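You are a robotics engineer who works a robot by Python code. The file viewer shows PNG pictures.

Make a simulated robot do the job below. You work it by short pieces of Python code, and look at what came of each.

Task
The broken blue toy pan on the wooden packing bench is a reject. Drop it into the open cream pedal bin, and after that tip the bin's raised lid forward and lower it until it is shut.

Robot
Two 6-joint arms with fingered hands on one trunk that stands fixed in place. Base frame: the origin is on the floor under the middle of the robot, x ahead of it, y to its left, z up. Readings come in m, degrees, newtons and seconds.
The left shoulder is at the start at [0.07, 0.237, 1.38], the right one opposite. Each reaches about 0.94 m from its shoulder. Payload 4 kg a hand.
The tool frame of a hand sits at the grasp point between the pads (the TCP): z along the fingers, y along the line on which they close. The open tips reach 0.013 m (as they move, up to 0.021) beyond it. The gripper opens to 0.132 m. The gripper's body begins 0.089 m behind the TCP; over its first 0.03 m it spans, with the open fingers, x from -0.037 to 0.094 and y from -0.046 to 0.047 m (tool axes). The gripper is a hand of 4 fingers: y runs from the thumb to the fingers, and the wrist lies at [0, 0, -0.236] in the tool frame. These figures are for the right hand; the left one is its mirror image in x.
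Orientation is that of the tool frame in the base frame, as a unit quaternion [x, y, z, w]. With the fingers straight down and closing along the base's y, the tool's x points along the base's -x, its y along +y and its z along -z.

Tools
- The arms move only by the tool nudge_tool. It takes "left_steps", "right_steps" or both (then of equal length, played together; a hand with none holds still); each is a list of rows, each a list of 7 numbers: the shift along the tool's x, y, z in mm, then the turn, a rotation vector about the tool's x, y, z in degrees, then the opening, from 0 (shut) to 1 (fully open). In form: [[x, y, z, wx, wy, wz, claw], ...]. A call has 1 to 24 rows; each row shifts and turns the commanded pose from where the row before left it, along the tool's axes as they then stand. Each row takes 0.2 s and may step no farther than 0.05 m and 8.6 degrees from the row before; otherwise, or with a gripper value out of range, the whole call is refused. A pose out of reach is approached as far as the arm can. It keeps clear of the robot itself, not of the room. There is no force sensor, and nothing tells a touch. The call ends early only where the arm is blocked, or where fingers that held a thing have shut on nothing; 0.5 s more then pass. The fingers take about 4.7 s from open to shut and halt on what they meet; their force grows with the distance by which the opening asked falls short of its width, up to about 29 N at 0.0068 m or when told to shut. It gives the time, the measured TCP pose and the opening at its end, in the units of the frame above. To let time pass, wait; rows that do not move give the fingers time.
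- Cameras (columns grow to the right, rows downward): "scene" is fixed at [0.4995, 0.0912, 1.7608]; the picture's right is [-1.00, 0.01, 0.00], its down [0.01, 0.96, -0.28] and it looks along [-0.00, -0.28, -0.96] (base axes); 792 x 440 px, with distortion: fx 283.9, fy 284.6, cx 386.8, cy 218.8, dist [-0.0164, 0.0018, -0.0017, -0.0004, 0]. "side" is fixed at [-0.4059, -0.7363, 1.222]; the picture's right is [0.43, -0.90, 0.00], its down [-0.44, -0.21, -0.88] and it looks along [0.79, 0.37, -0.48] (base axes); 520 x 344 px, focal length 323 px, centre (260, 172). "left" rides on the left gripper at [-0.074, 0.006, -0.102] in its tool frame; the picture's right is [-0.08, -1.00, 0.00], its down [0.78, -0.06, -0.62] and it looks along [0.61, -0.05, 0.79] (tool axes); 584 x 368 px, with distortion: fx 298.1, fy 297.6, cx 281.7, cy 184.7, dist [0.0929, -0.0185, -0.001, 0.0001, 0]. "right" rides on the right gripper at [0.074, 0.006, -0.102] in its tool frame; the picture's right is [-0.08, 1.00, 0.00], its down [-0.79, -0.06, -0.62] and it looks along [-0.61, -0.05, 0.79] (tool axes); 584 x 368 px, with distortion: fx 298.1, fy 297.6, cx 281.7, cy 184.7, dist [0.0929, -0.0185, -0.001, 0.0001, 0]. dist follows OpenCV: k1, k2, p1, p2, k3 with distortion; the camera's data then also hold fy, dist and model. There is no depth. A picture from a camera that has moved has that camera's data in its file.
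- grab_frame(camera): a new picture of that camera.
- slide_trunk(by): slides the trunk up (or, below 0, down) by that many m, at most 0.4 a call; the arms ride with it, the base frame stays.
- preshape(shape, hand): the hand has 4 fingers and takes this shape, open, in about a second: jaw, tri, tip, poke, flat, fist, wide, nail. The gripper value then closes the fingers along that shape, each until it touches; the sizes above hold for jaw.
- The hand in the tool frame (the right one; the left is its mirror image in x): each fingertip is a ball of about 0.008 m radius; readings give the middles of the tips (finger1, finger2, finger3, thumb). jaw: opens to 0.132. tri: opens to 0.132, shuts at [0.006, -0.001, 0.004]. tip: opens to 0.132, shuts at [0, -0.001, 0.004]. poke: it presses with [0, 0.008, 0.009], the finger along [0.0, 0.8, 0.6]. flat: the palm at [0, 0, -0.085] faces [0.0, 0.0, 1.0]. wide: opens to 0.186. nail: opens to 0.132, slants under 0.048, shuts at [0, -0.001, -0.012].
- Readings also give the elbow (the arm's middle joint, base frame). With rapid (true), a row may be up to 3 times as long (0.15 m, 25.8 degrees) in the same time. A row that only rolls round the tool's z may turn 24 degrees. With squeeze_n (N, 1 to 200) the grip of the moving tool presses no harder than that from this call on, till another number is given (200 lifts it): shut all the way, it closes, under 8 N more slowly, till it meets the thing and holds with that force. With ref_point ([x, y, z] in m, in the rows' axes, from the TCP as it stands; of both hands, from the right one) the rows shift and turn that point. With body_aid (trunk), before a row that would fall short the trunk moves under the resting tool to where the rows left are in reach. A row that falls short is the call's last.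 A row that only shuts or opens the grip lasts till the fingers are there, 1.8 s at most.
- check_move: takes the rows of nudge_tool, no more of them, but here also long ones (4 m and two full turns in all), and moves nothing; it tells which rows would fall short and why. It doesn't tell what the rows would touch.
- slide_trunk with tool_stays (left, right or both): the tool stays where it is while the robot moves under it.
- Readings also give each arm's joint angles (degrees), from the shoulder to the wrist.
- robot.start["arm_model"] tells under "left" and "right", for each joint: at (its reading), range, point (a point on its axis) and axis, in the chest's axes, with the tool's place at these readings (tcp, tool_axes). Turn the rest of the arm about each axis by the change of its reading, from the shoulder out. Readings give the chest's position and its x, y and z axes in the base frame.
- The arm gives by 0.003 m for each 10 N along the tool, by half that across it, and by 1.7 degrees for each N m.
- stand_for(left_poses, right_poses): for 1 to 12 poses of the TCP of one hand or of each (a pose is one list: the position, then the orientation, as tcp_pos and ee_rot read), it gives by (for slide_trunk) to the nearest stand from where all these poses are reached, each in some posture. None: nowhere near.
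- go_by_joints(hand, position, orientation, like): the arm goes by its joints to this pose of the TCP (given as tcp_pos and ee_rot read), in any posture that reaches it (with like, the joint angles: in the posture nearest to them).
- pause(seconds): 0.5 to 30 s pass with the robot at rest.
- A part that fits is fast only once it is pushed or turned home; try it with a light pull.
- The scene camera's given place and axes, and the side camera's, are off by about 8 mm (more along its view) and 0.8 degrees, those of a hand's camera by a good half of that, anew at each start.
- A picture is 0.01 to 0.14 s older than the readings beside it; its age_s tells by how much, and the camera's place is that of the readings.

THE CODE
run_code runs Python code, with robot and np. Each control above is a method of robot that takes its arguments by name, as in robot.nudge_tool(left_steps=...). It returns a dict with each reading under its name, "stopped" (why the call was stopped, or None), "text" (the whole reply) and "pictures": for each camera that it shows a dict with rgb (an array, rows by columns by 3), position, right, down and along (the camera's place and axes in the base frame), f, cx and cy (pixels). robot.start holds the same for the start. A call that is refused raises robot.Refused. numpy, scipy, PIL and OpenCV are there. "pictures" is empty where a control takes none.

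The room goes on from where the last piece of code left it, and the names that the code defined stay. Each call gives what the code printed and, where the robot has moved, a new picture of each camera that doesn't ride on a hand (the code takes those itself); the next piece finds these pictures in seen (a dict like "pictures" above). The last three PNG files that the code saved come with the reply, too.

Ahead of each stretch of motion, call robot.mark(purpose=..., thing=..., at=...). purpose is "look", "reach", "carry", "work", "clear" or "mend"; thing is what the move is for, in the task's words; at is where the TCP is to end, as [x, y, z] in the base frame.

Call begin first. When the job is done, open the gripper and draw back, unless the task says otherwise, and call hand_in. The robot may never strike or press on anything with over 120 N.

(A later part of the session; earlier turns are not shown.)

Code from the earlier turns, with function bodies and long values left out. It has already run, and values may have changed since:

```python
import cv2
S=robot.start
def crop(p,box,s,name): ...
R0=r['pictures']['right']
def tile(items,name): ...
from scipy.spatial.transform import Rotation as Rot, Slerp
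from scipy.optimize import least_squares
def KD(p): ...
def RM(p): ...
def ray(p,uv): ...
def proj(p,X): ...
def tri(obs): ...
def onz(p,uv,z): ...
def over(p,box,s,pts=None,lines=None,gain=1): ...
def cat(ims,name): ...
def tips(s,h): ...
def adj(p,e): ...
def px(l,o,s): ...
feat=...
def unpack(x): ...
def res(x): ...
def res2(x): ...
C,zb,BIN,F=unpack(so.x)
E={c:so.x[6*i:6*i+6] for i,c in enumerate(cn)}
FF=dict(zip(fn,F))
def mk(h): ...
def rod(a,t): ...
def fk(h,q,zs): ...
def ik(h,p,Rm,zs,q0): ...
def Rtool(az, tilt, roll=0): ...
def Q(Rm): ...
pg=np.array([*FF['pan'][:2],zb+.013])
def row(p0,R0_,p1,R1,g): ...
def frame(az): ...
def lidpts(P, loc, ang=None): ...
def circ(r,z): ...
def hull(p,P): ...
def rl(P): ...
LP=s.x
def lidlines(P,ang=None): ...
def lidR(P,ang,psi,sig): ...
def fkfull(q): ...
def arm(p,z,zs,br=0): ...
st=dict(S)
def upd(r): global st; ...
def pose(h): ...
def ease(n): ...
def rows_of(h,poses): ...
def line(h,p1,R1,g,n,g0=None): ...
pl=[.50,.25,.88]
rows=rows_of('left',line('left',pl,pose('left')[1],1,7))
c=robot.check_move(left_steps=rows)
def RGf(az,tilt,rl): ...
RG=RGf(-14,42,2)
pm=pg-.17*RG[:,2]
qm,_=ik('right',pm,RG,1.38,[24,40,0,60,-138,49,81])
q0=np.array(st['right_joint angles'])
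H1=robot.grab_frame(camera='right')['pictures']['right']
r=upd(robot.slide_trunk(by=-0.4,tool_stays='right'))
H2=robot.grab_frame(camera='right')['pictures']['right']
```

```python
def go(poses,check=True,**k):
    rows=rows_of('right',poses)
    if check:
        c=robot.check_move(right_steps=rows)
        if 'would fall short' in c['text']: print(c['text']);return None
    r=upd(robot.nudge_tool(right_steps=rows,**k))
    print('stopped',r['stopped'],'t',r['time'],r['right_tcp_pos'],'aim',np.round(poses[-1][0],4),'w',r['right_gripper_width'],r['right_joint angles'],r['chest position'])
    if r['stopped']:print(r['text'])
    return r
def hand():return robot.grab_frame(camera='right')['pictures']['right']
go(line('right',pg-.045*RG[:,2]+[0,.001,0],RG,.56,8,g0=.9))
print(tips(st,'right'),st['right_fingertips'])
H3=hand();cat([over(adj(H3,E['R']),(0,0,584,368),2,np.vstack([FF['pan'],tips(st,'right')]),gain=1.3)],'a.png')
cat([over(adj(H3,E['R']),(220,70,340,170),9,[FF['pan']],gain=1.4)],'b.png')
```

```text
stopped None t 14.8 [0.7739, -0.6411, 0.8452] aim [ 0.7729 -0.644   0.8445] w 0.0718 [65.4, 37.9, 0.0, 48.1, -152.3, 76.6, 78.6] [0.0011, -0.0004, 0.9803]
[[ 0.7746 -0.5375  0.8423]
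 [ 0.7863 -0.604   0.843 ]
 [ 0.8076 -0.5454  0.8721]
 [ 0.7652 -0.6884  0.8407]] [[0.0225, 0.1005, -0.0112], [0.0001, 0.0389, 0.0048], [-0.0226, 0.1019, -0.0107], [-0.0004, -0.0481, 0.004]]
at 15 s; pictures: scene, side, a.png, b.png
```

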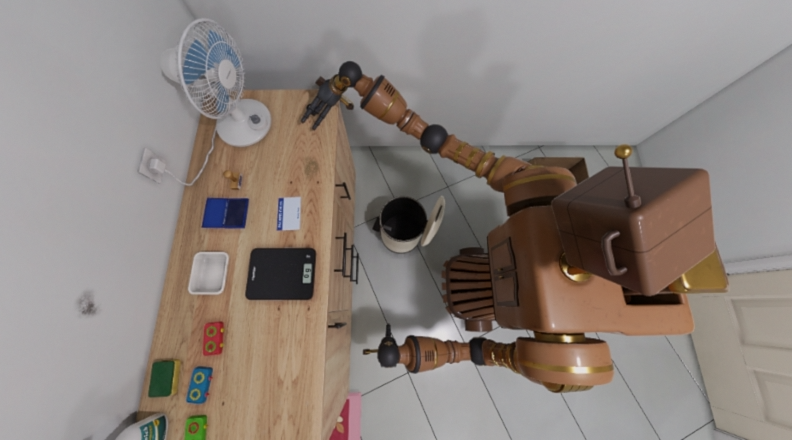

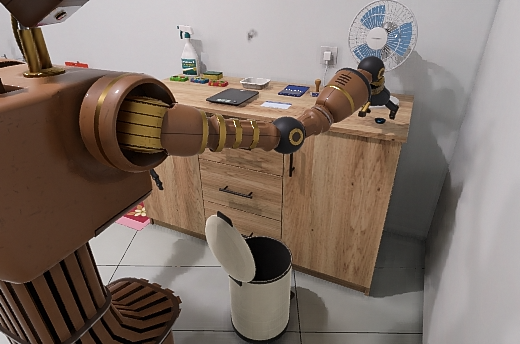

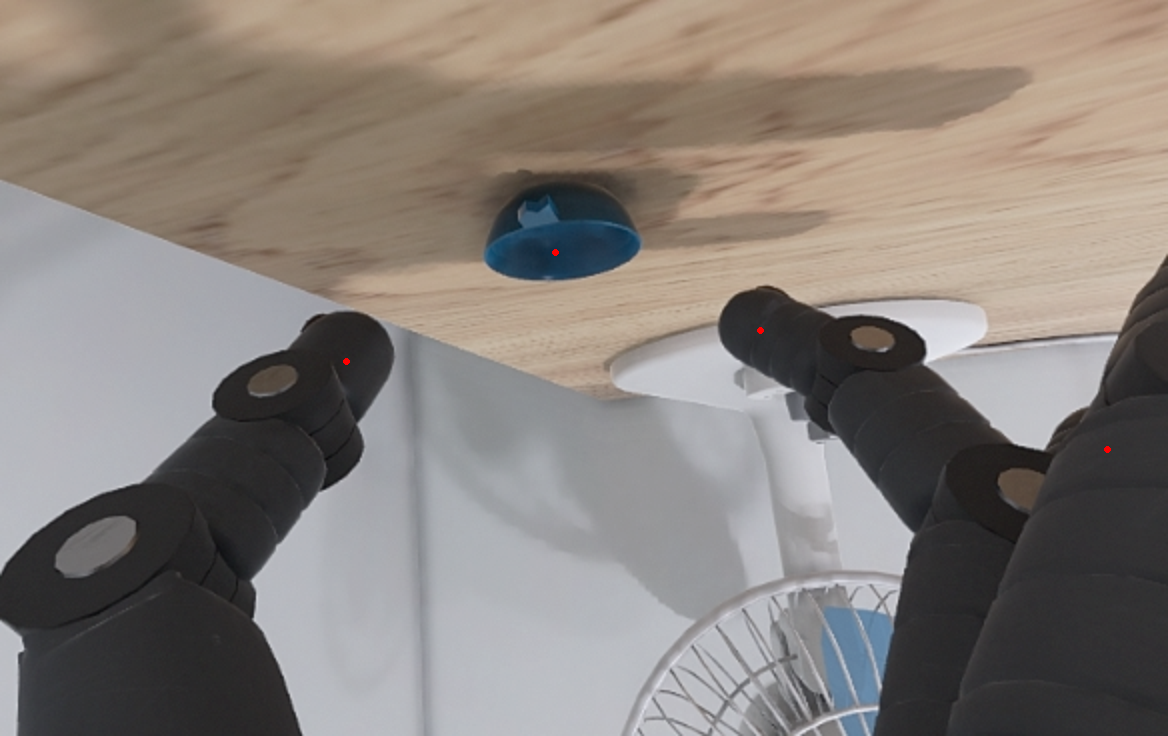

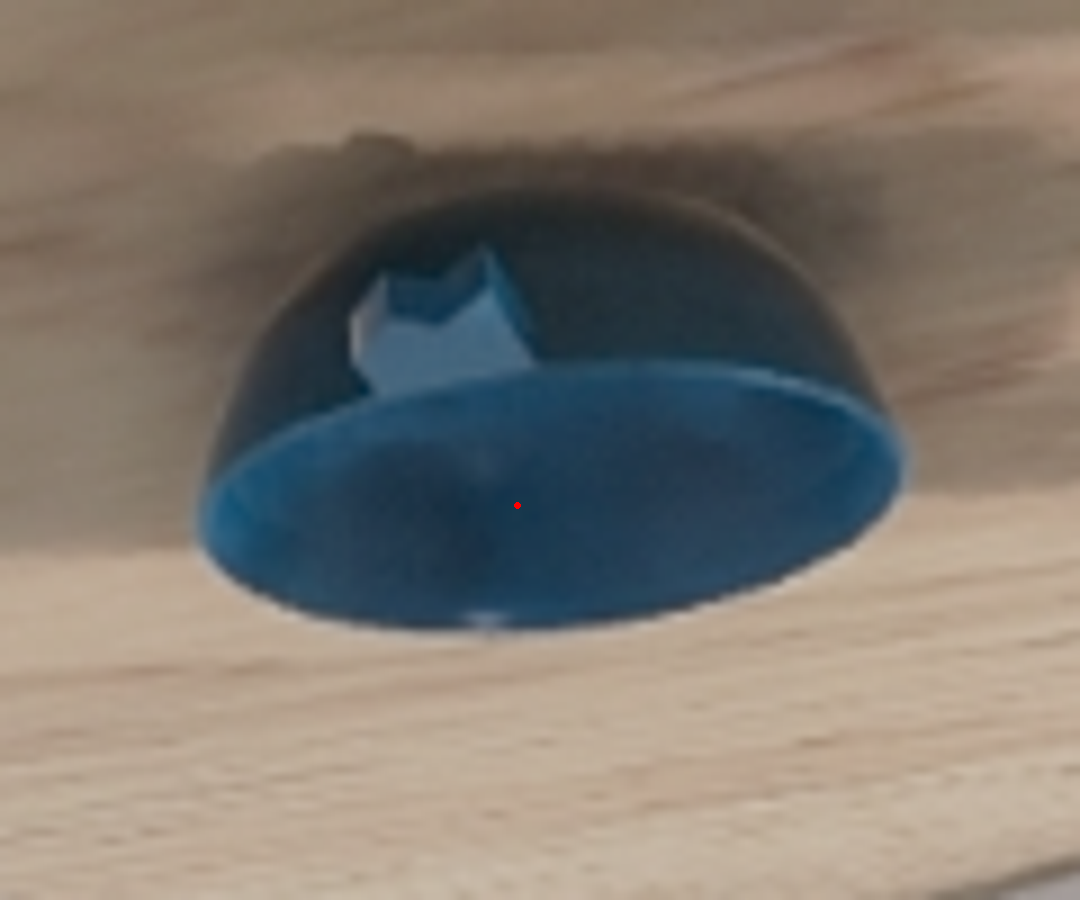

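```python
r2=px([(213,480),(250,392),(330,325),(550,278),(650,292),(740,335),(793,425),(765,520),(690,590),(580,635),(450,648),(330,615),(245,555)],(245,15),12)
r3=px([(199,525),(240,465),(340,410),(600,362),(700,362),(820,385),(890,425),(905,465),(860,535),(750,590),(620,620),(480,632),(340,620),(240,580)],(220,70),9)
T3=tips(st,'right')
def rp(x):
    e=x[4:10];o=list((e-E['R'])/np.array([.002,.002,.003,.003,.003,.004]))
    for p,us in((H2,r2),(H3,r3)):
        a=adj(p,e);o+=[(np.linalg.norm(onz(a,u,x[2])[:2]-x[:2])-x[3])/.0007 for u in us]
    a=adj(H3,e);o+=list((proj(a,T3[1])[0]-(380,163.5))/2)+list((proj(a,T3[3])[0]-(173.5,179))/2)
    for c,uv in feat['pan'][0]:o+=list((proj(C[c] if c!='R' else adj(R0,e),x[:3])[0]-uv)/1)
    return np.array(o)
s=least_squares(rp,np.r_[FF['pan'],.02,E['R']],x_scale=.001);PAN=s.x[:4];ER=s.x[4:];print(PAN,ER,s.cost)
# bench height by plane sweep
def ortho(p,z,xs,ys):
    X,Y=np.meshgrid(xs,ys);u=proj(p,np.c_[X.ravel(),Y.ravel(),X.ravel()*0+z]).astype(np.float32)-.5
    g=cv2.remap(p['rgb'].astype(np.float32),u[:,0].reshape(X.shape),u[:,1].reshape(X.shape),cv2.INTER_LINEAR)
    g=np.log(g[...,1]+5);g=cv2.GaussianBlur(g,(0,0),1.2);return g-cv2.GaussianBlur(g,(0,0),4)
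xs=np.arange(.745,.785,.001);ys=np.arange(-.72,-.56,.001)
for z in np.arange(.792,.806,.001):
    a,b=ortho(adj(H2,ER),z,xs,ys),ortho(adj(H3,ER),z,xs,ys);print(round(z,3),round(np.corrcoef(a.ravel(),b.ravel())[0,1],3),end='; ')
print();print(pose('right')[1]);print(RG)
```

```text
[ 0.7994 -0.6483  0.8137  0.0202] [ 0.0004 -0.0005  0.002   0.0045  0.0085 -0.0014] 4.6549789906327765
0.792 0.008; 0.793 0.011; 0.794 0.014; 0.795 0.018; 0.796 0.022; 0.797 0.025; 0.798 0.026; 0.799 0.027; 0.8 0.028; 0.801 0.03; 0.802 0.036; 0.803 0.035; 0.804 0.024; 0.805 0.017; 0.806 0.017; 
[[-0.7163  0.2408  0.6549]
 [ 0.2037  0.9698 -0.1338]
 [-0.6674  0.0375 -0.7438]]
[[-0.7154  0.2418  0.6555]
 [ 0.2024  0.9697 -0.1367]
 [-0.6687  0.0349 -0.7427]]
at 15 s; pictures: none, as the robot has not moved
```

```python
for z in(.797,.799,.801):print(z,np.linalg.norm(onz(adj(H3,ER),px((545,188),(220,70),9),z)[:2]-PAN[:2]))
Rc=pose('right')[1]
pgr=np.array([PAN[0]+.001,PAN[1],.8112])-Rc@[0,-.003,.0043]
robot.mark(purpose='reach',thing='broken blue toy pan',at=pgr.tolist())
go(line('right',pgr,Rc,.42,5,g0=.56))
print(tips(st,'right'),st['right_fingertips'])
H4=hand();cat([over(adj(H4,ER),(0,0,584,368),2,np.vstack([PAN[:3],tips(st,'right')]),gain=1.3)],'a.png')
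p=robot.grab_frame(camera='side')['pictures']['side'];cat([over(adj(p,E['sd']),(340,80,420,140),12,gain=1.4)],'b.png')
```

```text
0.797 0.0059409489312577885
0.799 0.009768454185119515
0.801 0.013634203716419076
stopped None t 16.2 [0.799, -0.6452, 0.8162] aim [ 0.7983 -0.6448  0.8145] w 0.0569 [70.1, 35.2, 0.0, 35.7, -155.1, 68.6, 74.7] [0.0008, 0.0, 0.9803]
[[ 0.8009 -0.5447  0.8105]
 [ 0.8105 -0.6099  0.8136]
 [ 0.8332 -0.5527  0.841 ]
 [ 0.7929 -0.6831  0.8119]] [[0.0225, 0.0978, -0.0079], [0.0006, 0.0369, 0.0048], [-0.0226, 0.0988, -0.0082], [-0.0003, -0.0384, 0.0042]]
at 16 s; pictures: scene, side, a.png, b.png
```

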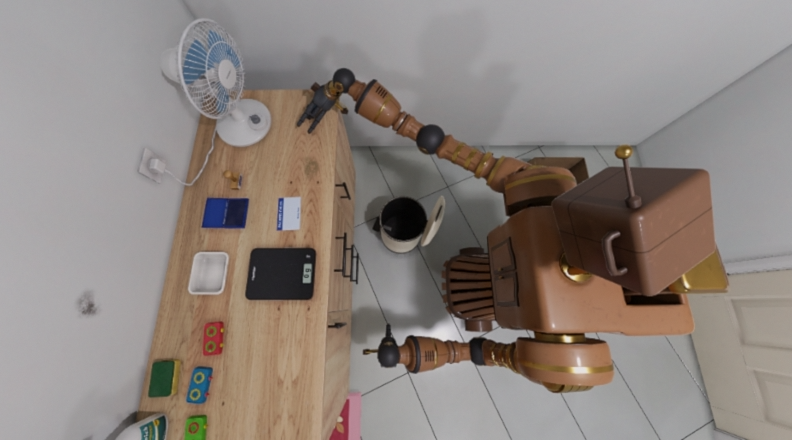

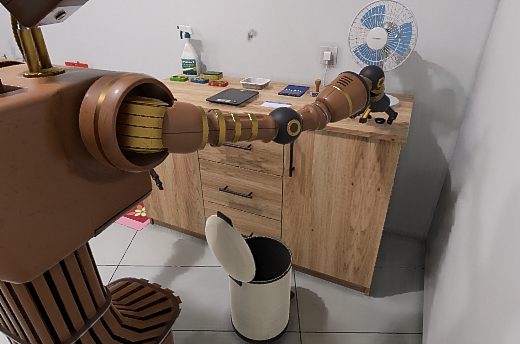

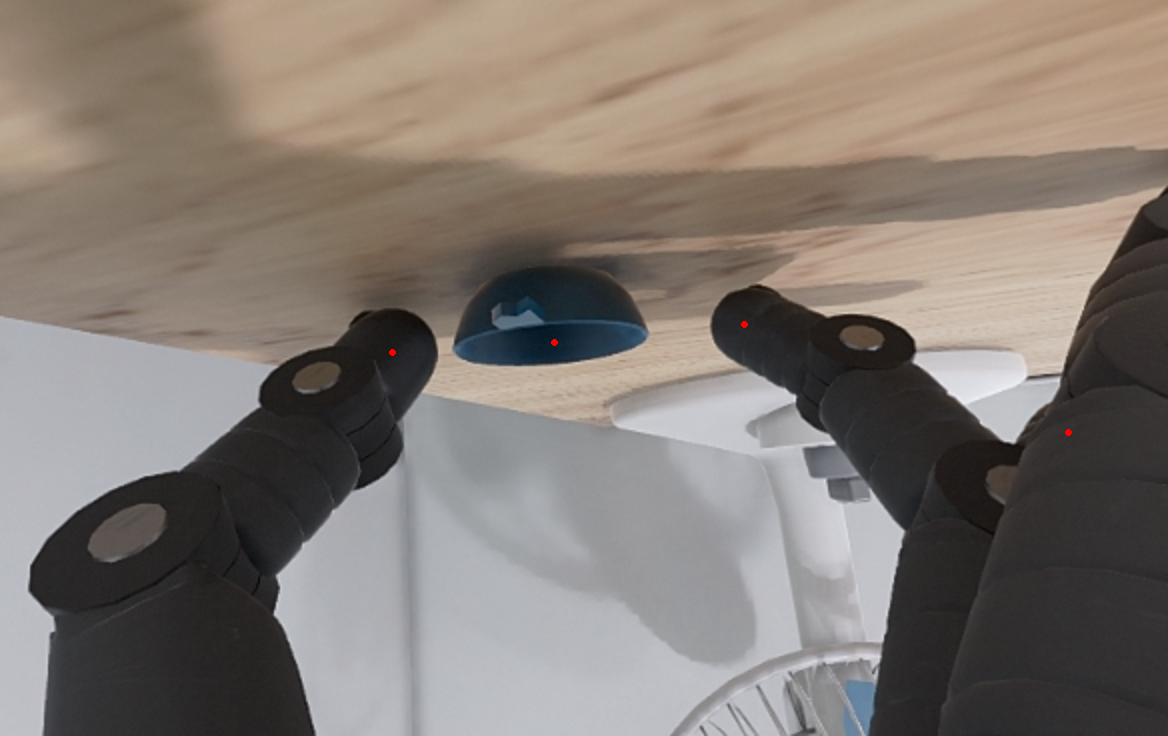

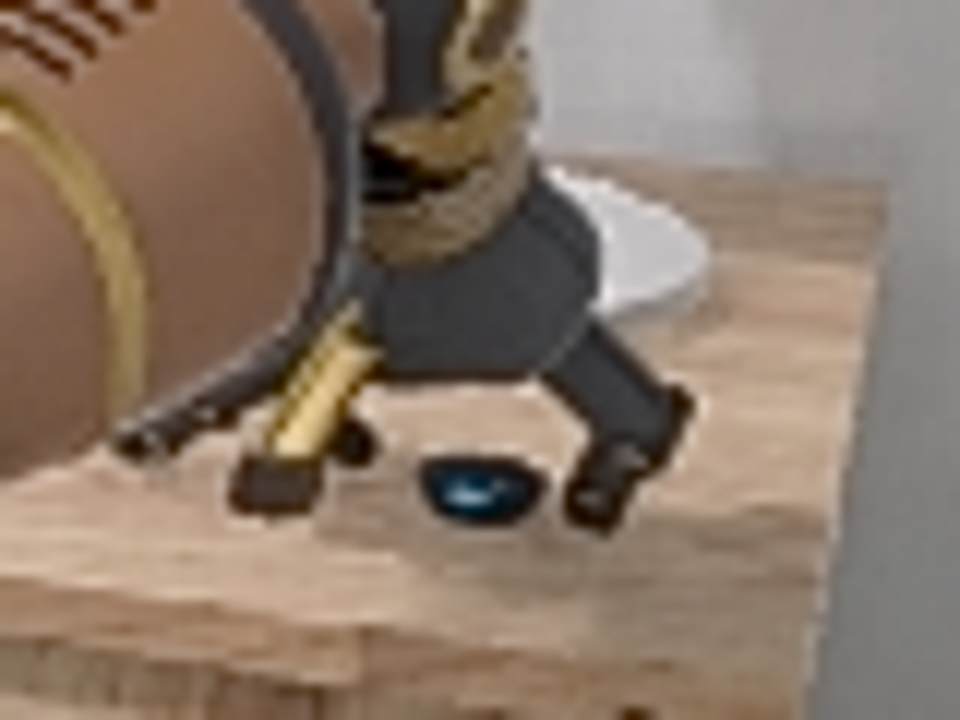

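```python
r=upd(robot.nudge_tool(right_steps=[[.7,-3,-.3,0,0,0,.36],[0,0,0,0,0,0,0]],squeeze_n=6));print(r['stopped'],r['right_gripper_width'],r['right_fingertips'],r['right_tcp_pos'],r['time'])
H5=hand();cat([over(adj(H5,ER),(0,0,584,368),2,np.vstack([PAN[:3],tips(st,'right')]),gain=1.3)],'a.png')
```

```text
None 0.0386 [[0.0232, 0.092, -0.0034], [0.0003, 0.0244, 0.0036], [-0.0225, 0.0866, -0.0002], [0.0003, -0.029, 0.0027]] [0.7977, -0.6476, 0.8165] 17.4
at 17 s; pictures: scene, side, a.png
```

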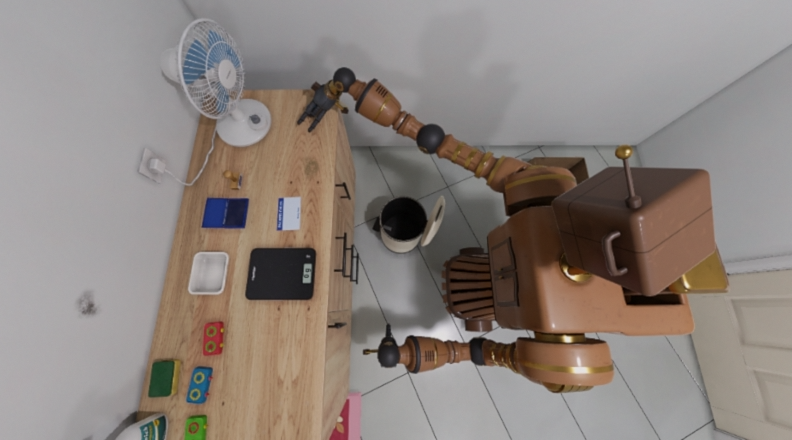

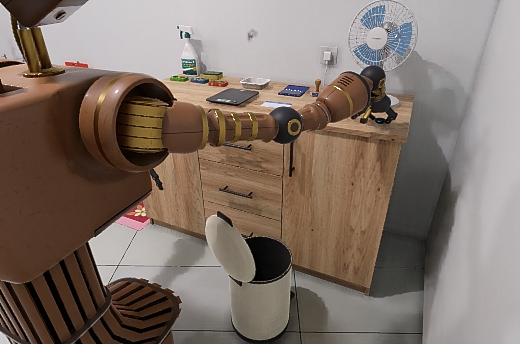

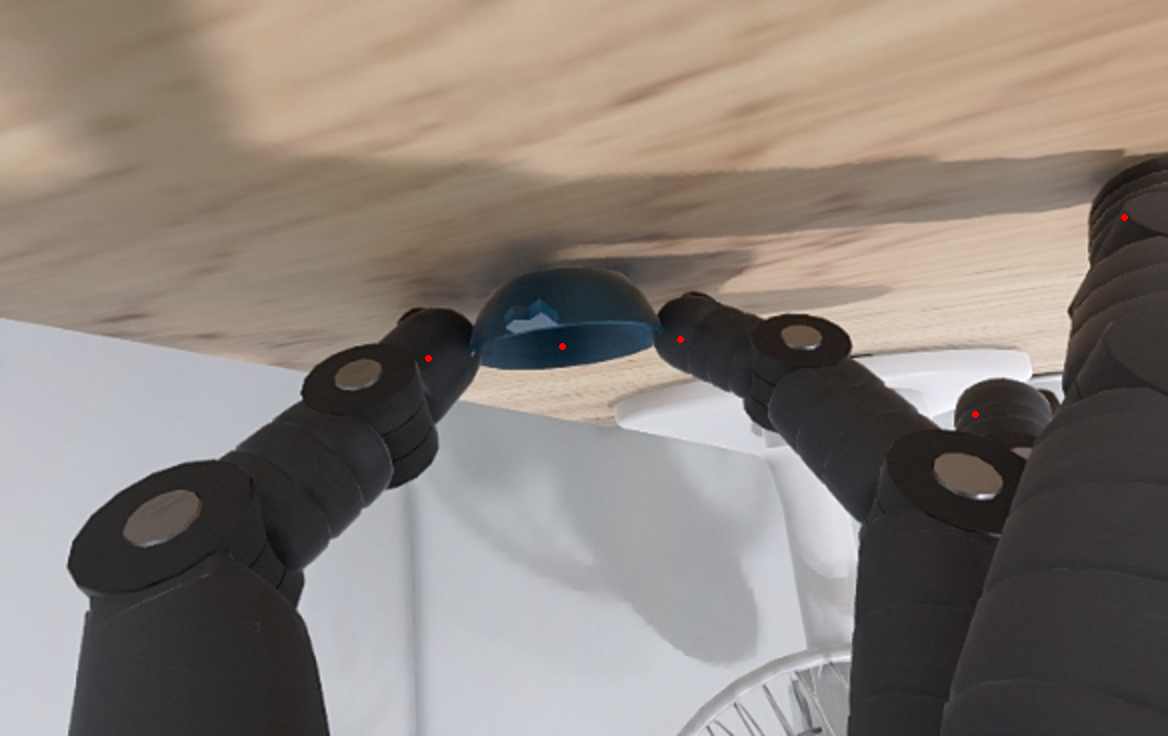

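```python
from scipy.interpolate import CubicSpline, PchipInterpolator
from scipy.spatial.transform import RotationSpline
from scipy.spatial import cKDTree
def seg(a,b,r0,r1,n=6):
    u=np.linspace(0,1,n)[:,None];return np.c_[np.array(a)*(1-u)+np.array(b)*u,r0+(r1-r0)*u]
def handsph(w):
    y=w/2+.008
    return {'finger':np.vstack([seg([0,y,.004],[0,y+.011,-.018],.0085,.01),seg([0,y+.011,-.018],[0,y*.55+.033,-.048],.01,.012),seg([0,y*.55+.033,-.048],[0,.025,-.095],.012,.012)]),
    'thumb':np.vstack([seg([0,-y-.002,.004],[0,-y-.009,-.018],.0095,.011),seg([0,-y-.009,-.018],[0,-y*.55-.04,-.05],.011,.013),seg([0,-y*.55-.04,-.05],[0,-.025,-.095],.013,.013)]),
    'spare':np.vstack([seg([x,yy,zz],[x,.035,-.09],.009,.013,10) for x in(-.023,.023) for yy,zz in((.1,-.01),(.075,.004))]),
    'palm':np.vstack([seg([0,0,-.12],[0,0,-.236],.052,.052)]),'cam':seg([.078,.006,-.106],[.04,.006,-.12],.021,.02,3)}
def body(q,w,zs=.98):
    p,Rm,k=fk('right',q,zs);o={n:np.c_[s[:,:3]@Rm.T+p,s[:,3]] for n,s in handsph(w).items()}
    o['fore']=np.vstack([seg(k[4],k[5],.055,.07,8),seg(k[3],k[4],.055,.055,4)]);o['upper']=seg(k[2],k[3],.06,.055,8);return o
disc=np.array([[x,y] for x in np.arange(-.125,.126,.006) for y in np.arange(-.125,.126,.006) if x*x+y*y<.125**2])
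LIDLOC=np.vstack([np.c_[disc,np.zeros(len(disc))+.001],np.c_[disc,.013+.022*np.sqrt(1-(disc**2).sum(1)/.125**2)],circ(.125,.001),circ(.125,.013),[[x,y,z] for x in np.arange(.12,.142,.003) for y in np.arange(-.036,.037,.003) for z in(.003,.008)]])
def clear(q,w,ang=None):
    tr=cKDTree(lidpts(LP,LIDLOC,ang));out={}
    for n,s in body(q,w).items():
        c,rr=s[:,:3],s[:,3]
        def box(lo,hi):return (np.linalg.norm(np.maximum(np.maximum(lo-c,c-hi),0),axis=1)-rr).min()
        d={'lid':(tr.query(c)[0]-rr).min(),'bench':min(box(np.array([.693,-.753,0]),np.array([1.3,.6,.8])),box(np.array([.66,-.37,.56]),np.array([.7,-.35,.75]))),
        'bin':(np.hypot(np.linalg.norm(c[:,:2]-BIN[:2],axis=1)-.12,np.maximum(c[:,2]-BIN[2]+.003,0))-.003-rr).min()}
        for k,v in d.items():
            if k not in out or v<out[k][0]:out[k]=(v,n)
    return ' '.join('%s %d(%s)'%(k,v[0]*1000,v[1]) for k,v in out.items())
def spline(ts,ps,Rs,n,g):
    cs=CubicSpline(ts,ps,bc_type='natural');rs=RotationSpline(ts,Rot.from_matrix(Rs))
    gs=np.broadcast_to(g,(n,));return [(cs(u),rs(u).as_matrix(),float(gg)) for u,gg in zip(ease(n),gs)]
def sim(poses,w=None,q=None,angs=None):
    q=st['right_joint angles'] if q is None else q
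    for i,(p,Rm,g) in enumerate(poses):
        q,e=ik('right',p,Rm,.98,q);print(i,np.round(p,3),q.round(0),round(e,1),clear(q,g*.132 if w is None else w,None if angs is None else angs[i]))
    return q
pd=np.array([BIN[0]+.005,BIN[1]-.008,.345]);RD=lidR(LP,0,-5,58)
robot.mark(purpose='carry',thing='broken blue toy pan, into the open cream pedal bin',at=pd.tolist())
p0,Rc=pose('right')
go(line('right',p0+[-.025,.005,.05],Rc,0,4))
H6=hand();cat([over(adj(H6,ER),(0,0,584,368),2,gain=1.3)],'a.png')
p0,Rc=pose('right');sl=Slerp([0,1],Rot.from_matrix([Rc,RD]))
CP=spline([0,.22,.55,.8,1],[p0,[.65,-.59,.865],[.52,-.46,.70],[.45,-.385,.50],pd],[Rc,sl(.03).as_matrix(),sl(.35).as_matrix(),sl(.78).as_matrix(),RD],24,0)
qd=sim(CP,.04)
rw=np.array(rows_of('right',CP));print(np.linalg.norm(rw[:,:3],axis=1).max(),np.linalg.norm(rw[:,3:6],axis=1).max())
```

```text
stopped None t 18.7 [0.771, -0.6437, 0.864] aim [ 0.7727 -0.6426  0.8665] w 0.0373 [67.6, 37.9, 0.0, 47.7, -153.2, 78.2, 78.4] [0.0011, -0.0003, 0.9803]
0 [ 0.761 -0.64   0.866] [  65.   39.    0.   52. -152.   80.   80.] 0.0 lid 252(upper) bench 41(spare) bin 490(fore)
1 [ 0.747 -0.635  0.868] [  62.   41.    0.   58. -149.   83.   82.] 0.0 lid 245(upper) bench 43(spare) bin 478(fore)
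2 [ 0.73  -0.629  0.87 ] [  58.   43.    0.   65. -147.   85.   85.] 0.0 lid 239(upper) bench 45(spare) bin 467(fore)
3 [ 0.71  -0.621  0.872] [  53.   45.    0.   71. -143.   87.   89.] 0.0 lid 236(upper) bench 47(spare) bin 460(fore)
4 [ 0.688 -0.611  0.872] [  49.   49.    0.   78. -139.   89.   93.] 0.0 lid 238(upper) bench 48(spare) bin 456(fore)
5 [ 0.666 -0.599  0.869] [  43.   53.    0.   85. -134.   89.   98.] 0.0 lid 245(upper) bench 50(spare) bin 460(fore)
6 [ 0.642 -0.585  0.862] [  37.   58.    0.   92. -129.   88.  104.] 0.0 lid 260(upper) bench 58(spare) bin 472(fore)
7 [ 0.62  -0.567  0.848] [  29.   64.    0.   98. -123.   84.  111.] 0.0 lid 282(upper) bench 65(spare) bin 496(fore)
8 [ 0.598 -0.547  0.829] [  20.   72.    0.  104. -117.   77.  119.] 0.0 lid 311(upper) bench 65(spare) bin 474(spare)
9 [ 0.576 -0.525  0.803] [   5.   86.    0.  109. -109.   62.  129.] 0.0 lid 320(cam) bench 72(spare) bin 445(spare)
10 [ 0.556 -0.502  0.772] [  -2.   90.    0.  112. -107.   58.  135.] 6.7 lid 285(cam) bench 83(spare) bin 413(spare)
11 [ 0.537 -0.48   0.736] [  -7.   90.    0.  115. -108.   55.  139.] 10.5 lid 246(cam) bench 72(spare) bin 378(spare)
12 [ 0.518 -0.458  0.696] [ -13.   90.    0.  117. -109.   51.  142.] 10.8 lid 206(cam) bench 83(spare) bin 333(thumb)
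13 [ 0.501 -0.439  0.654] [ -20.   90.    0.  117. -109.   45.  144.] 7.1 lid 166(cam) bench 102(spare) bin 286(thumb)
14 [ 0.484 -0.422  0.612] [ -23.   83.    0.  117. -109.   45.  141.] 0.0 lid 130(cam) bench 122(spare) bin 242(thumb)
15 [ 0.47  -0.407  0.569] [ -19.   68.    0.  114. -112.   54.  133.] 0.0 lid 103(cam) bench 136(spare) bin 199(thumb)
16 [ 0.458 -0.394  0.529] [ -17.   58.    0.  110. -113.   59.  127.] 0.0 lid 81(cam) bench 147(spare) bin 160(thumb)
17 [ 0.448 -0.382  0.491] [ -16.   51.    0.  106. -114.   61.  121.] 0.0 lid 67(cam) bench 157(spare) bin 126(thumb)
18 [ 0.441 -0.373  0.457] [ -15.   45.    0.  102. -115.   63.  117.] 0.0 lid 57(cam) bench 169(spare) bin 100(thumb)
19 [ 0.435 -0.365  0.426] [ -14.   40.    0.   97. -116.   64.  112.] 0.0 lid 50(cam) bench 184(spare) bin 81(thumb)
20 [ 0.431 -0.358  0.4  ] [ -13.   36.    0.   93. -116.   64.  108.] 0.0 lid 44(cam) bench 198(spare) bin 61(thumb)
21 [ 0.428 -0.352  0.377] [ -12.   34.    0.   88. -116.   64.  105.] 0.0 lid 32(fore) bench 200(spare) bin 43(thumb)
22 [ 0.426 -0.348  0.359] [ -10.   31.    0.   85. -116.   64.  102.] 0.0 lid 20(fore) bench 202(spare) bin 32(thumb)
23 [ 0.424 -0.344  0.345] [  -9.   30.    0.   82. -116.   64.  100.] 0.0 lid 12(fore) bench 203(spare) bin 27(thumb)
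49.35225627995719 4.8208294135761465
at 19 s; pictures: scene, side, a.png
```

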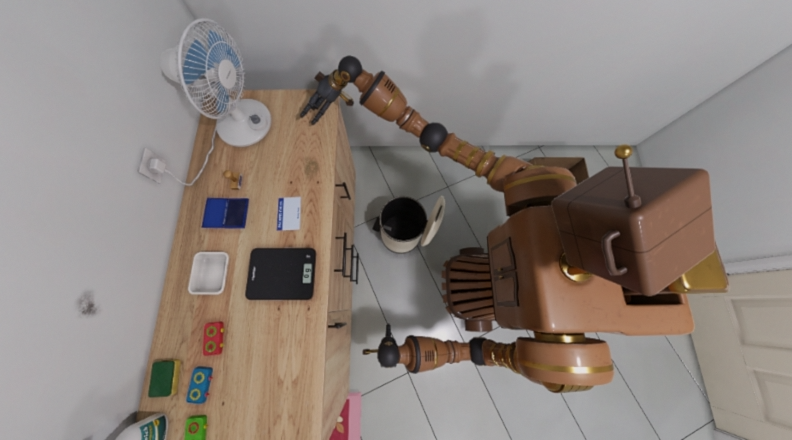

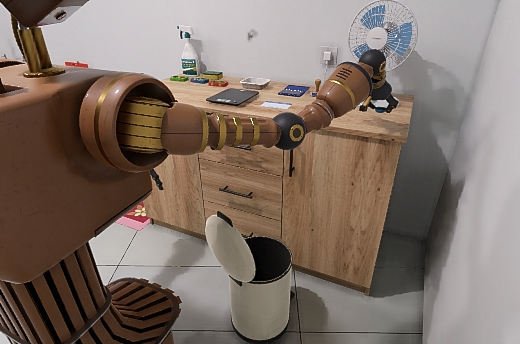

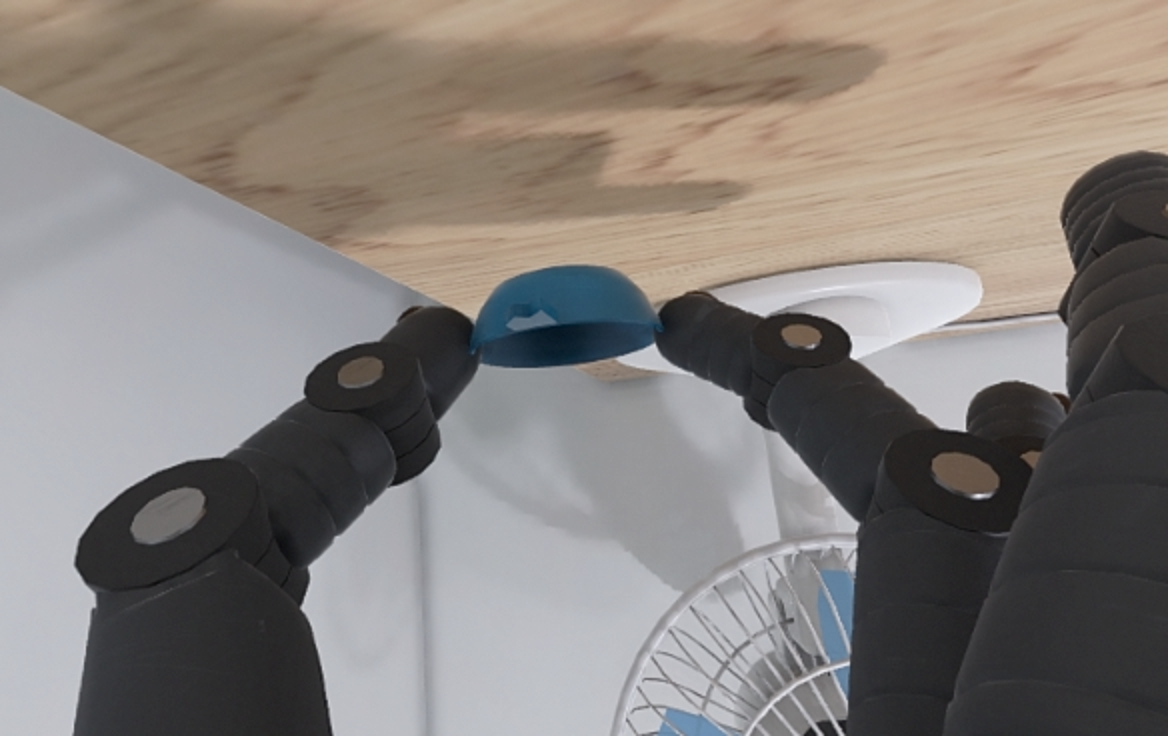

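```python
f_,a_=frame(LP[0])
pd=BIN[:3]+.022*f_+[0,0,.028];RD=Rtool(62,33)
CP=spline([0,.25,.55,.8,1],[p0,[.645,-.555,.865],[.55,-.42,.70],[.475,-.365,.51],pd],[Rc,Rtool(-6,38),Rtool(22,31),Rtool(48,31),RD],24,0)
qd=sim(CP,.04)
print(clear(qd,.07))
rw=np.array(rows_of('right',CP));print(np.linalg.norm(rw[:,:3],axis=1).max(),np.linalg.norm(rw[:,3:6],axis=1).max())
print(robot.check_move(right_steps=rw.tolist())['text'])
```

```text
0 [ 0.761 -0.638  0.866] [  65.   39.    0.   52. -152.   81.   80.] 0.0 lid 252(upper) bench 41(spare) bin 490(fore)
1 [ 0.748 -0.63   0.869] [  62.   40.    0.   58. -150.   84.   81.] 0.0 lid 245(upper) bench 44(spare) bin 479(fore)
2 [ 0.732 -0.621  0.872] [  59.   42.    0.   64. -147.   87.   83.] 0.0 lid 239(upper) bench 47(spare) bin 469(fore)
3 [ 0.713 -0.609  0.875] [  55.   44.    0.   71. -144.   89.   86.] 0.0 lid 235(upper) bench 49(spare) bin 461(fore)
4 [ 0.693 -0.596  0.876] [  51.   46.    0.   77. -141.   92.   89.] 0.0 lid 234(upper) bench 50(spare) bin 455(fore)
5 [ 0.672 -0.58   0.874] [  47.   49.    0.   84. -136.   94.   92.] 0.0 lid 236(upper) bench 53(spare) bin 453(fore)
6 [ 0.651 -0.561  0.868] [  42.   52.    0.   90. -132.   94.   95.] 0.0 lid 242(upper) bench 61(spare) bin 455(fore)
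7 [ 0.631 -0.539  0.855] [  37.   56.    0.   96. -127.   93.   98.] 0.0 lid 251(upper) bench 65(spare) bin 461(fore)
8 [ 0.613 -0.515  0.834] [  30.   59.    0.  101. -122.   90.   99.] 0.0 lid 262(upper) bench 64(spare) bin 469(spare)
9 [ 0.596 -0.489  0.807] [  24.   62.    0.  105. -117.   86.   99.] 0.0 lid 273(upper) bench 74(spare) bin 438(spare)
10 [ 0.58  -0.464  0.774] [  17.   64.    0.  109. -114.   82.   98.] 0.0 lid 281(upper) bench 71(spare) bin 402(spare)
11 [ 0.565 -0.439  0.736] [  11.   65.    0.  111. -112.   78.   94.] 0.0 lid 255(spare) bench 86(spare) bin 365(spare)
12 [ 0.548 -0.418  0.696] [   5.   64.    0.  113. -112.   74.   88.] 0.0 lid 212(spare) bench 111(spare) bin 327(spare)
13 [ 0.531 -0.401  0.655] [  -0.   62.    0.  113. -112.   70.   82.] 0.0 lid 174(spare) bench 116(thumb) bin 290(spare)
14 [ 0.514 -0.388  0.614] [  -5.   59.    0.  112. -112.   68.   73.] 0.0 lid 143(spare) bench 124(thumb) bin 254(thumb)
15 [ 0.498 -0.378  0.574] [  -8.   55.    0.  111. -113.   66.   64.] 0.0 lid 119(spare) bench 134(thumb) bin 214(thumb)
16 [ 0.484 -0.37   0.536] [ -10.   51.    0.  108. -114.   66.   55.] 0.0 lid 98(spare) bench 147(thumb) bin 177(thumb)
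17 [ 0.472 -0.364  0.502] [ -11.   46.    0.  105. -114.   65.   47.] 0.0 lid 81(spare) bench 157(thumb) bin 145(thumb)
18 [ 0.463 -0.359  0.472] [ -11.   43.    0.  101. -114.   65.   39.] 0.0 lid 68(spare) bench 167(thumb) bin 118(thumb)
19 [ 0.456 -0.354  0.445] [ -11.   40.    0.   97. -115.   65.   33.] 0.0 lid 58(spare) bench 179(thumb) bin 96(thumb)
20 [ 0.45  -0.351  0.422] [ -11.   37.    0.   94. -115.   65.   27.] 0.0 lid 49(spare) bench 191(thumb) bin 78(spare)
21 [ 0.445 -0.348  0.402] [ -10.   35.    0.   90. -115.   65.   22.] 0.0 lid 43(spare) bench 200(thumb) bin 59(spare)
22 [ 0.442 -0.346  0.386] [ -10.   33.    0.   88. -115.   65.   18.] 0.0 lid 35(fore) bench 203(thumb) bin 44(spare)
23 [ 0.439 -0.344  0.374] [  -9.   32.    0.   85. -115.   65.   15.] 0.0 lid 29(fore) bench 204(thumb) bin 35(spare)
lid 29(fore) bench 197(thumb) bin 35(spare)
48.30242331117814 6.272521175827476
every row is in reach
right fingertips at the last pose, as now bent (base frame): [[0.353, -0.321, 0.362], [0.421, -0.331, 0.369], [0.37, -0.286, 0.388], [0.467, -0.356, 0.37]]
at 19 s; pictures: scene, side
```

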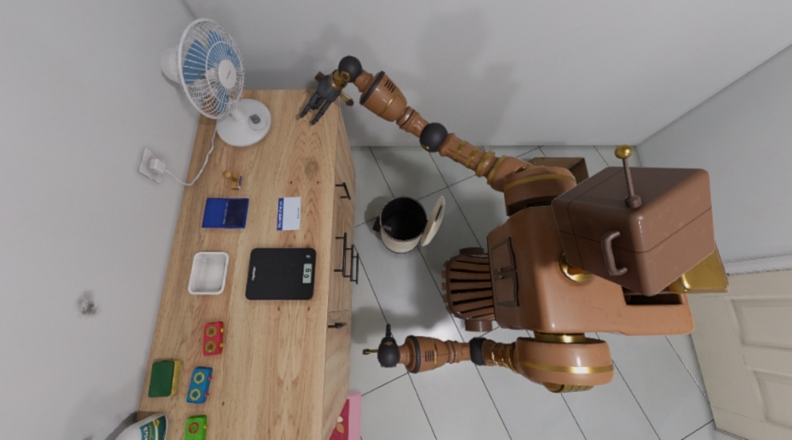

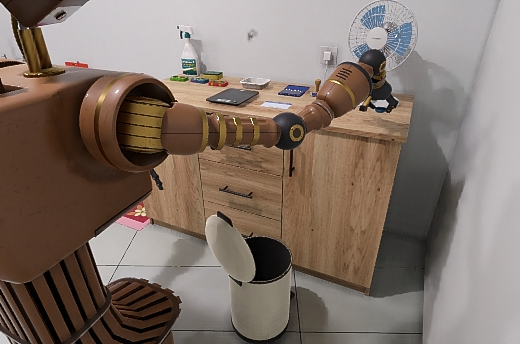

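```python
pd=BIN[:3]+.02*f_+[0,-.005,.036];RD=Rtool(62,35)
CP=spline([0,.25,.55,.8,1],[p0,[.645,-.555,.865],[.55,-.42,.70],[.475,-.367,.515],pd],[Rc,Rtool(-6,38),Rtool(22,31),Rtool(48,32),RD],24,0)
robot.mark(purpose='carry',thing='broken blue toy pan, into the open cream pedal bin',at=pd.tolist())
go(CP)
H7=hand();cat([over(adj(H7,ER),(0,0,584,368),2,lines=lidlines(LP)[:3],gain=1.3)],'a.png')
print(clear(st['right_joint angles'],.04))
```

```text
stopped None t 24.0 [0.4388, -0.347, 0.3821] aim [ 0.4373 -0.3487  0.3824] w 0.037 [-9.7, 33.6, 0.0, 85.1, -110.5, 64.5, 12.6] [0.001, -0.0003, 0.9803]
lid 35(spare) bench 206(thumb) bin 38(spare)
at 24 s; pictures: scene, side, a.png
```

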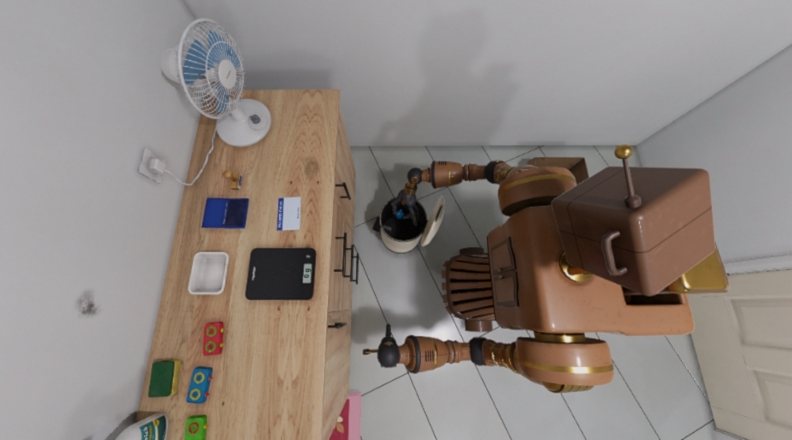

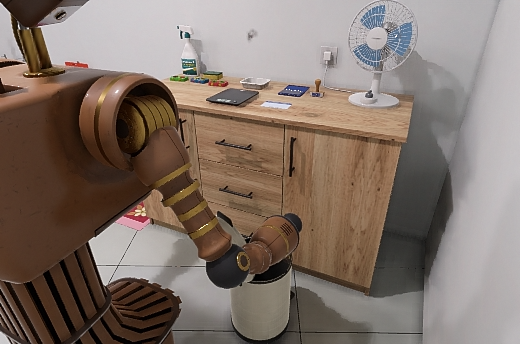

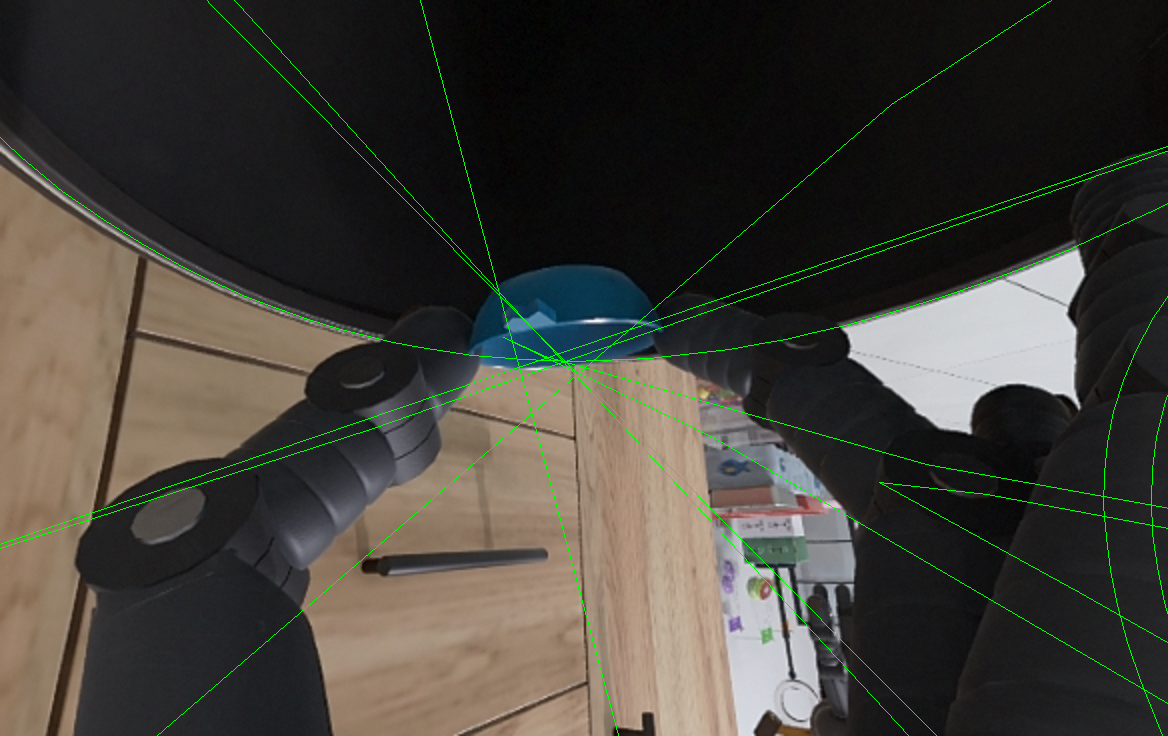

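```python
robot.mark(purpose='clear',thing='broken blue toy pan, dropped into the pedal bin',at=pd.tolist())
r=upd(robot.nudge_tool(right_steps=[[0,0,0,0,0,0,.52]]));print(r['stopped'],r['right_gripper_width'],r['right_fingertips'],r['time'])
H8=hand();cat([over(adj(H8,ER),(0,0,584,368),2,gain=1.5)],'a.png')
p=robot.grab_frame(camera='scene')['pictures']['scene'];L1=robot.grab_frame(camera='left')['pictures']['left']
cat([over(p,(365,175,455,260),9,gain=2),over(L1,(284,0,584,368),2)],'b.png')
```

```text
None 0.0672 [[0.0236, 0.1023, -0.0117], [-0.001, 0.0419, 0.0052], [-0.0225, 0.1021, -0.0119], [0.0001, -0.0433, 0.004]] 25.3
at 25 s; pictures: scene, side, a.png, b.png
```

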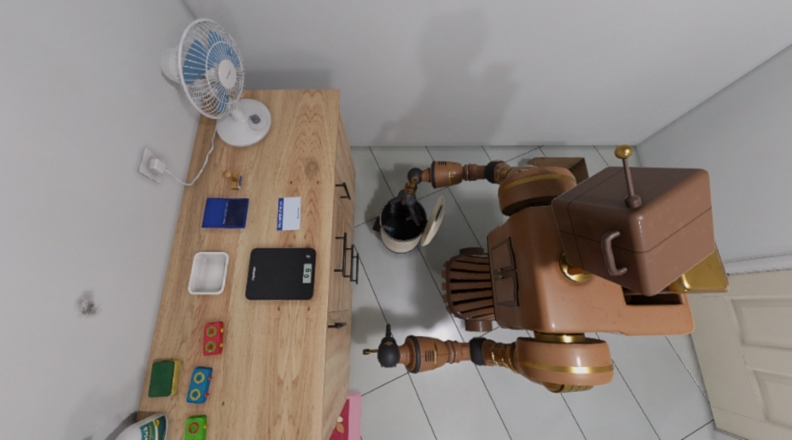

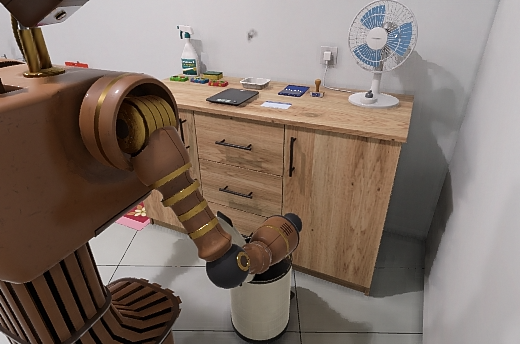

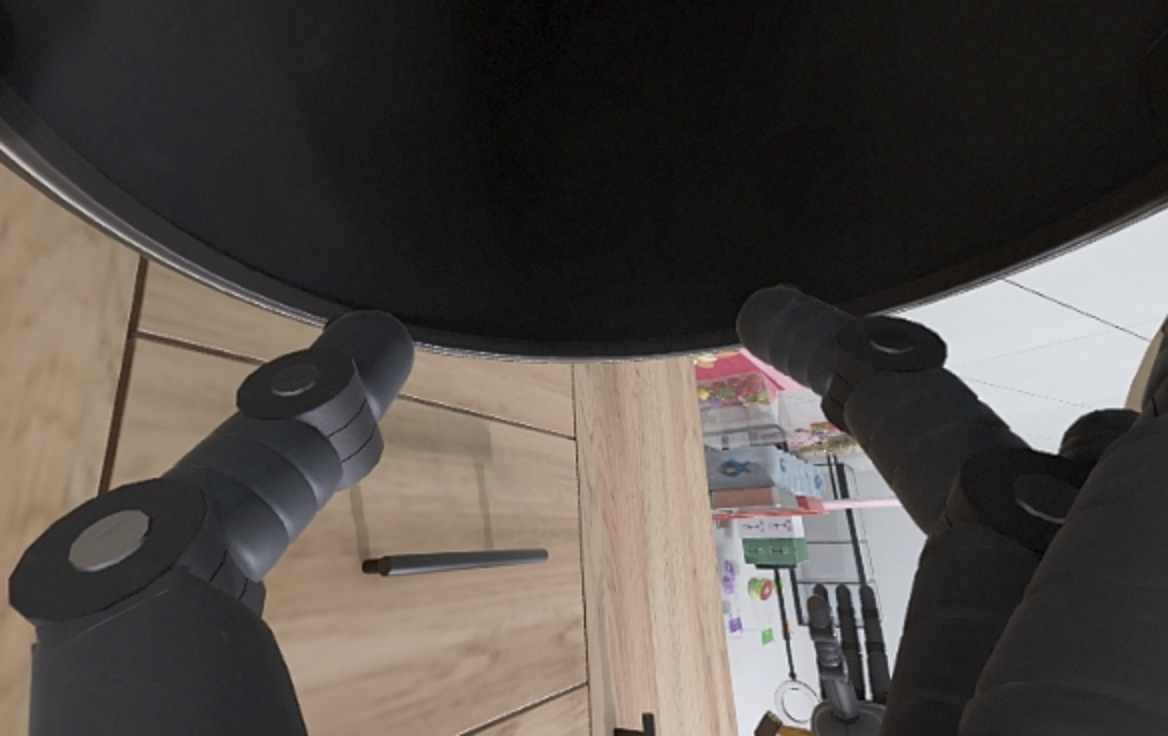

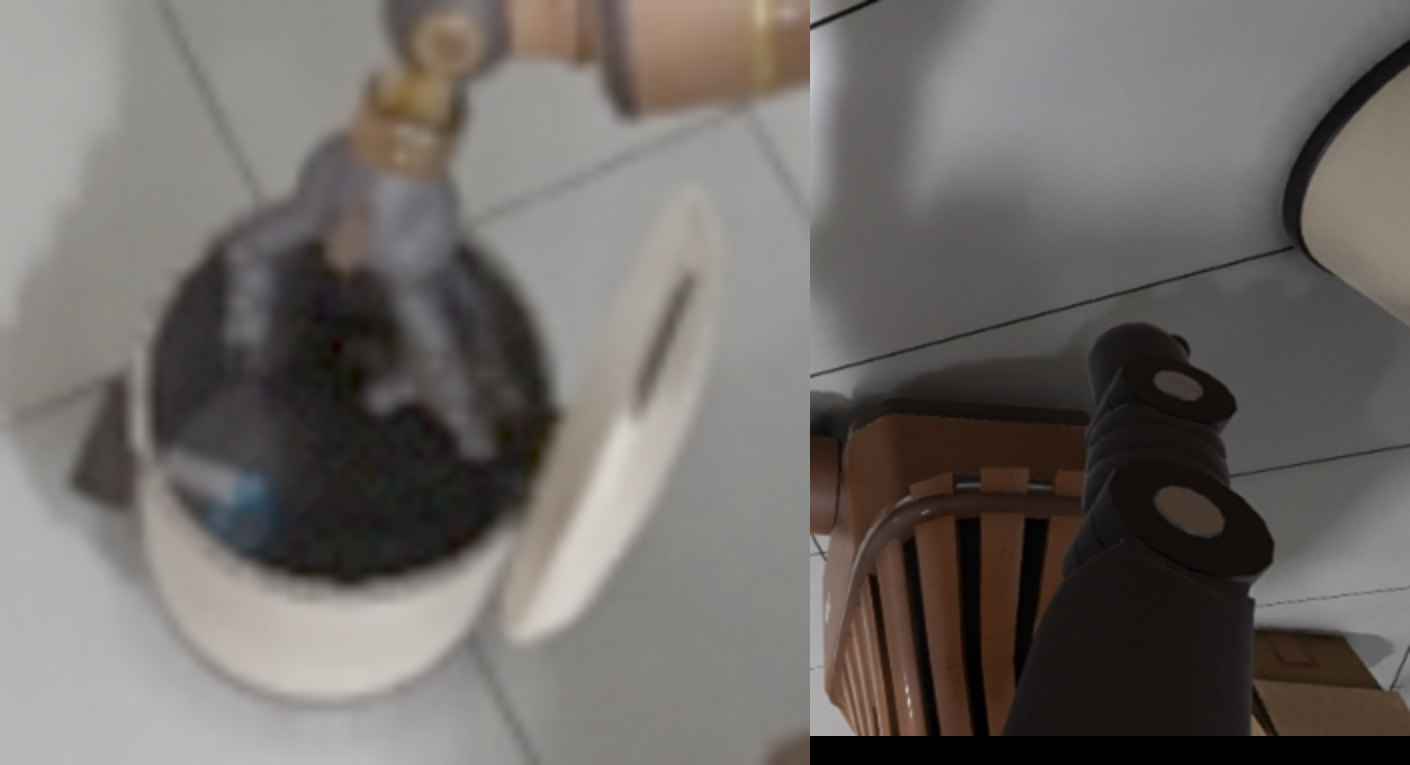

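```python
pc,Rcur=pose('right');a8=adj(H8,ER)
def ontool(uv,x):
    o,d=ray(a8,np.array(uv)/2.);o=Rcur.T@(o-pc);d=Rcur.T@d;return o+d*(x-o[0])/d[0]
print('w37 thumb',ontool((360,372),.011),ontool((168,513),.0125),'finger',ontool((802,335),.0095),ontool((965,474),.011))
print('w67 thumb',ontool((295,379),.011),ontool((108,540),.0125),'finger',ontool((893,340),.0095),ontool((1048,497),.011))
print('open thumb',ontool((160,386),.011),ontool((130,531),.0125),'finger',ontool((1011,342),.0095))
c=C['sc']
for uv in[(487,240),(491,318),(505,212)]:print([onz(c,uv,z).round(3) for z in(.75,.9,1.05)])
for ps,sg in((-15,30),(-8,30),(0,30),(-15,20),(-8,20),(0,20),(-15,40),(-5,40)):
    q,e=ik('right',lidpts(LP,[.134,-.018,.005])[0],lidR(LP,LP[3],ps,sg),.98,[-55,42,0,104,4,63,-66]);print(ps,sg,q.round(0),round(e,1),fk('right',q,.98)[2][5])
```

```text
w37 thumb [ 0.011  -0.0356 -0.0153] [ 0.0125 -0.0521 -0.0457] finger [ 0.0095  0.0424 -0.0107] [ 0.011   0.0516 -0.0447]
w67 thumb [ 0.011  -0.0467 -0.0162] [ 0.0125 -0.0576 -0.0495] finger [ 0.0095  0.0562 -0.0139] [ 0.011   0.0587 -0.0487]
open thumb [ 0.011  -0.0702 -0.0158] [ 0.0125 -0.0556 -0.0483] finger [ 0.0095  0.0728 -0.0164]
[array([ 0.141, -0.133,  0.75 ]), array([ 0.194, -0.1  ,  0.9  ]), array([ 0.248, -0.067,  1.05 ])]
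[array([0.153, 0.135, 0.75 ]), array([0.205, 0.128, 0.9  ]), array([0.257, 0.122, 1.05 ])]
[array([ 0.062, -0.24 ,  0.75 ]), array([ 0.128, -0.191,  0.9  ]), array([ 0.193, -0.142,  1.05 ])]
-15 30 [-55.  42.   0. 104.   4.  63. -66.] 0.0 [ 0.0977 -0.4403  0.5453]
-8 30 [-59.  48.   0. 108.   9.  57. -74.] 0.0 [ 0.0941 -0.4442  0.5697]
0 30 [-66.  56.   0. 114.  20.  51. -86.] 0.0 [ 0.0914 -0.4452  0.5981]
-15 20 [-51.  45.   0. 100.  -3.  69. -59.] 0.0 [ 0.1264 -0.4698  0.5437]
-8 20 [-56.  52.   0. 105.   3.  62. -66.] 0.0 [ 0.1225 -0.4741  0.5702]
0 20 [-64.  63.   0. 110.  14.  54. -79.] 0.0 [ 0.1195 -0.4752  0.601 ]
-15 40 [-57.  37.   0. 108.  10.  58. -72.] 0.0 [ 0.0745 -0.4064  0.5488]
-5 40 [-63.  44.   0. 113.  18.  50. -84.] 0.0 [ 0.0703 -0.4106  0.5798]
at 25 s; pictures: none, as the robot has not moved
```

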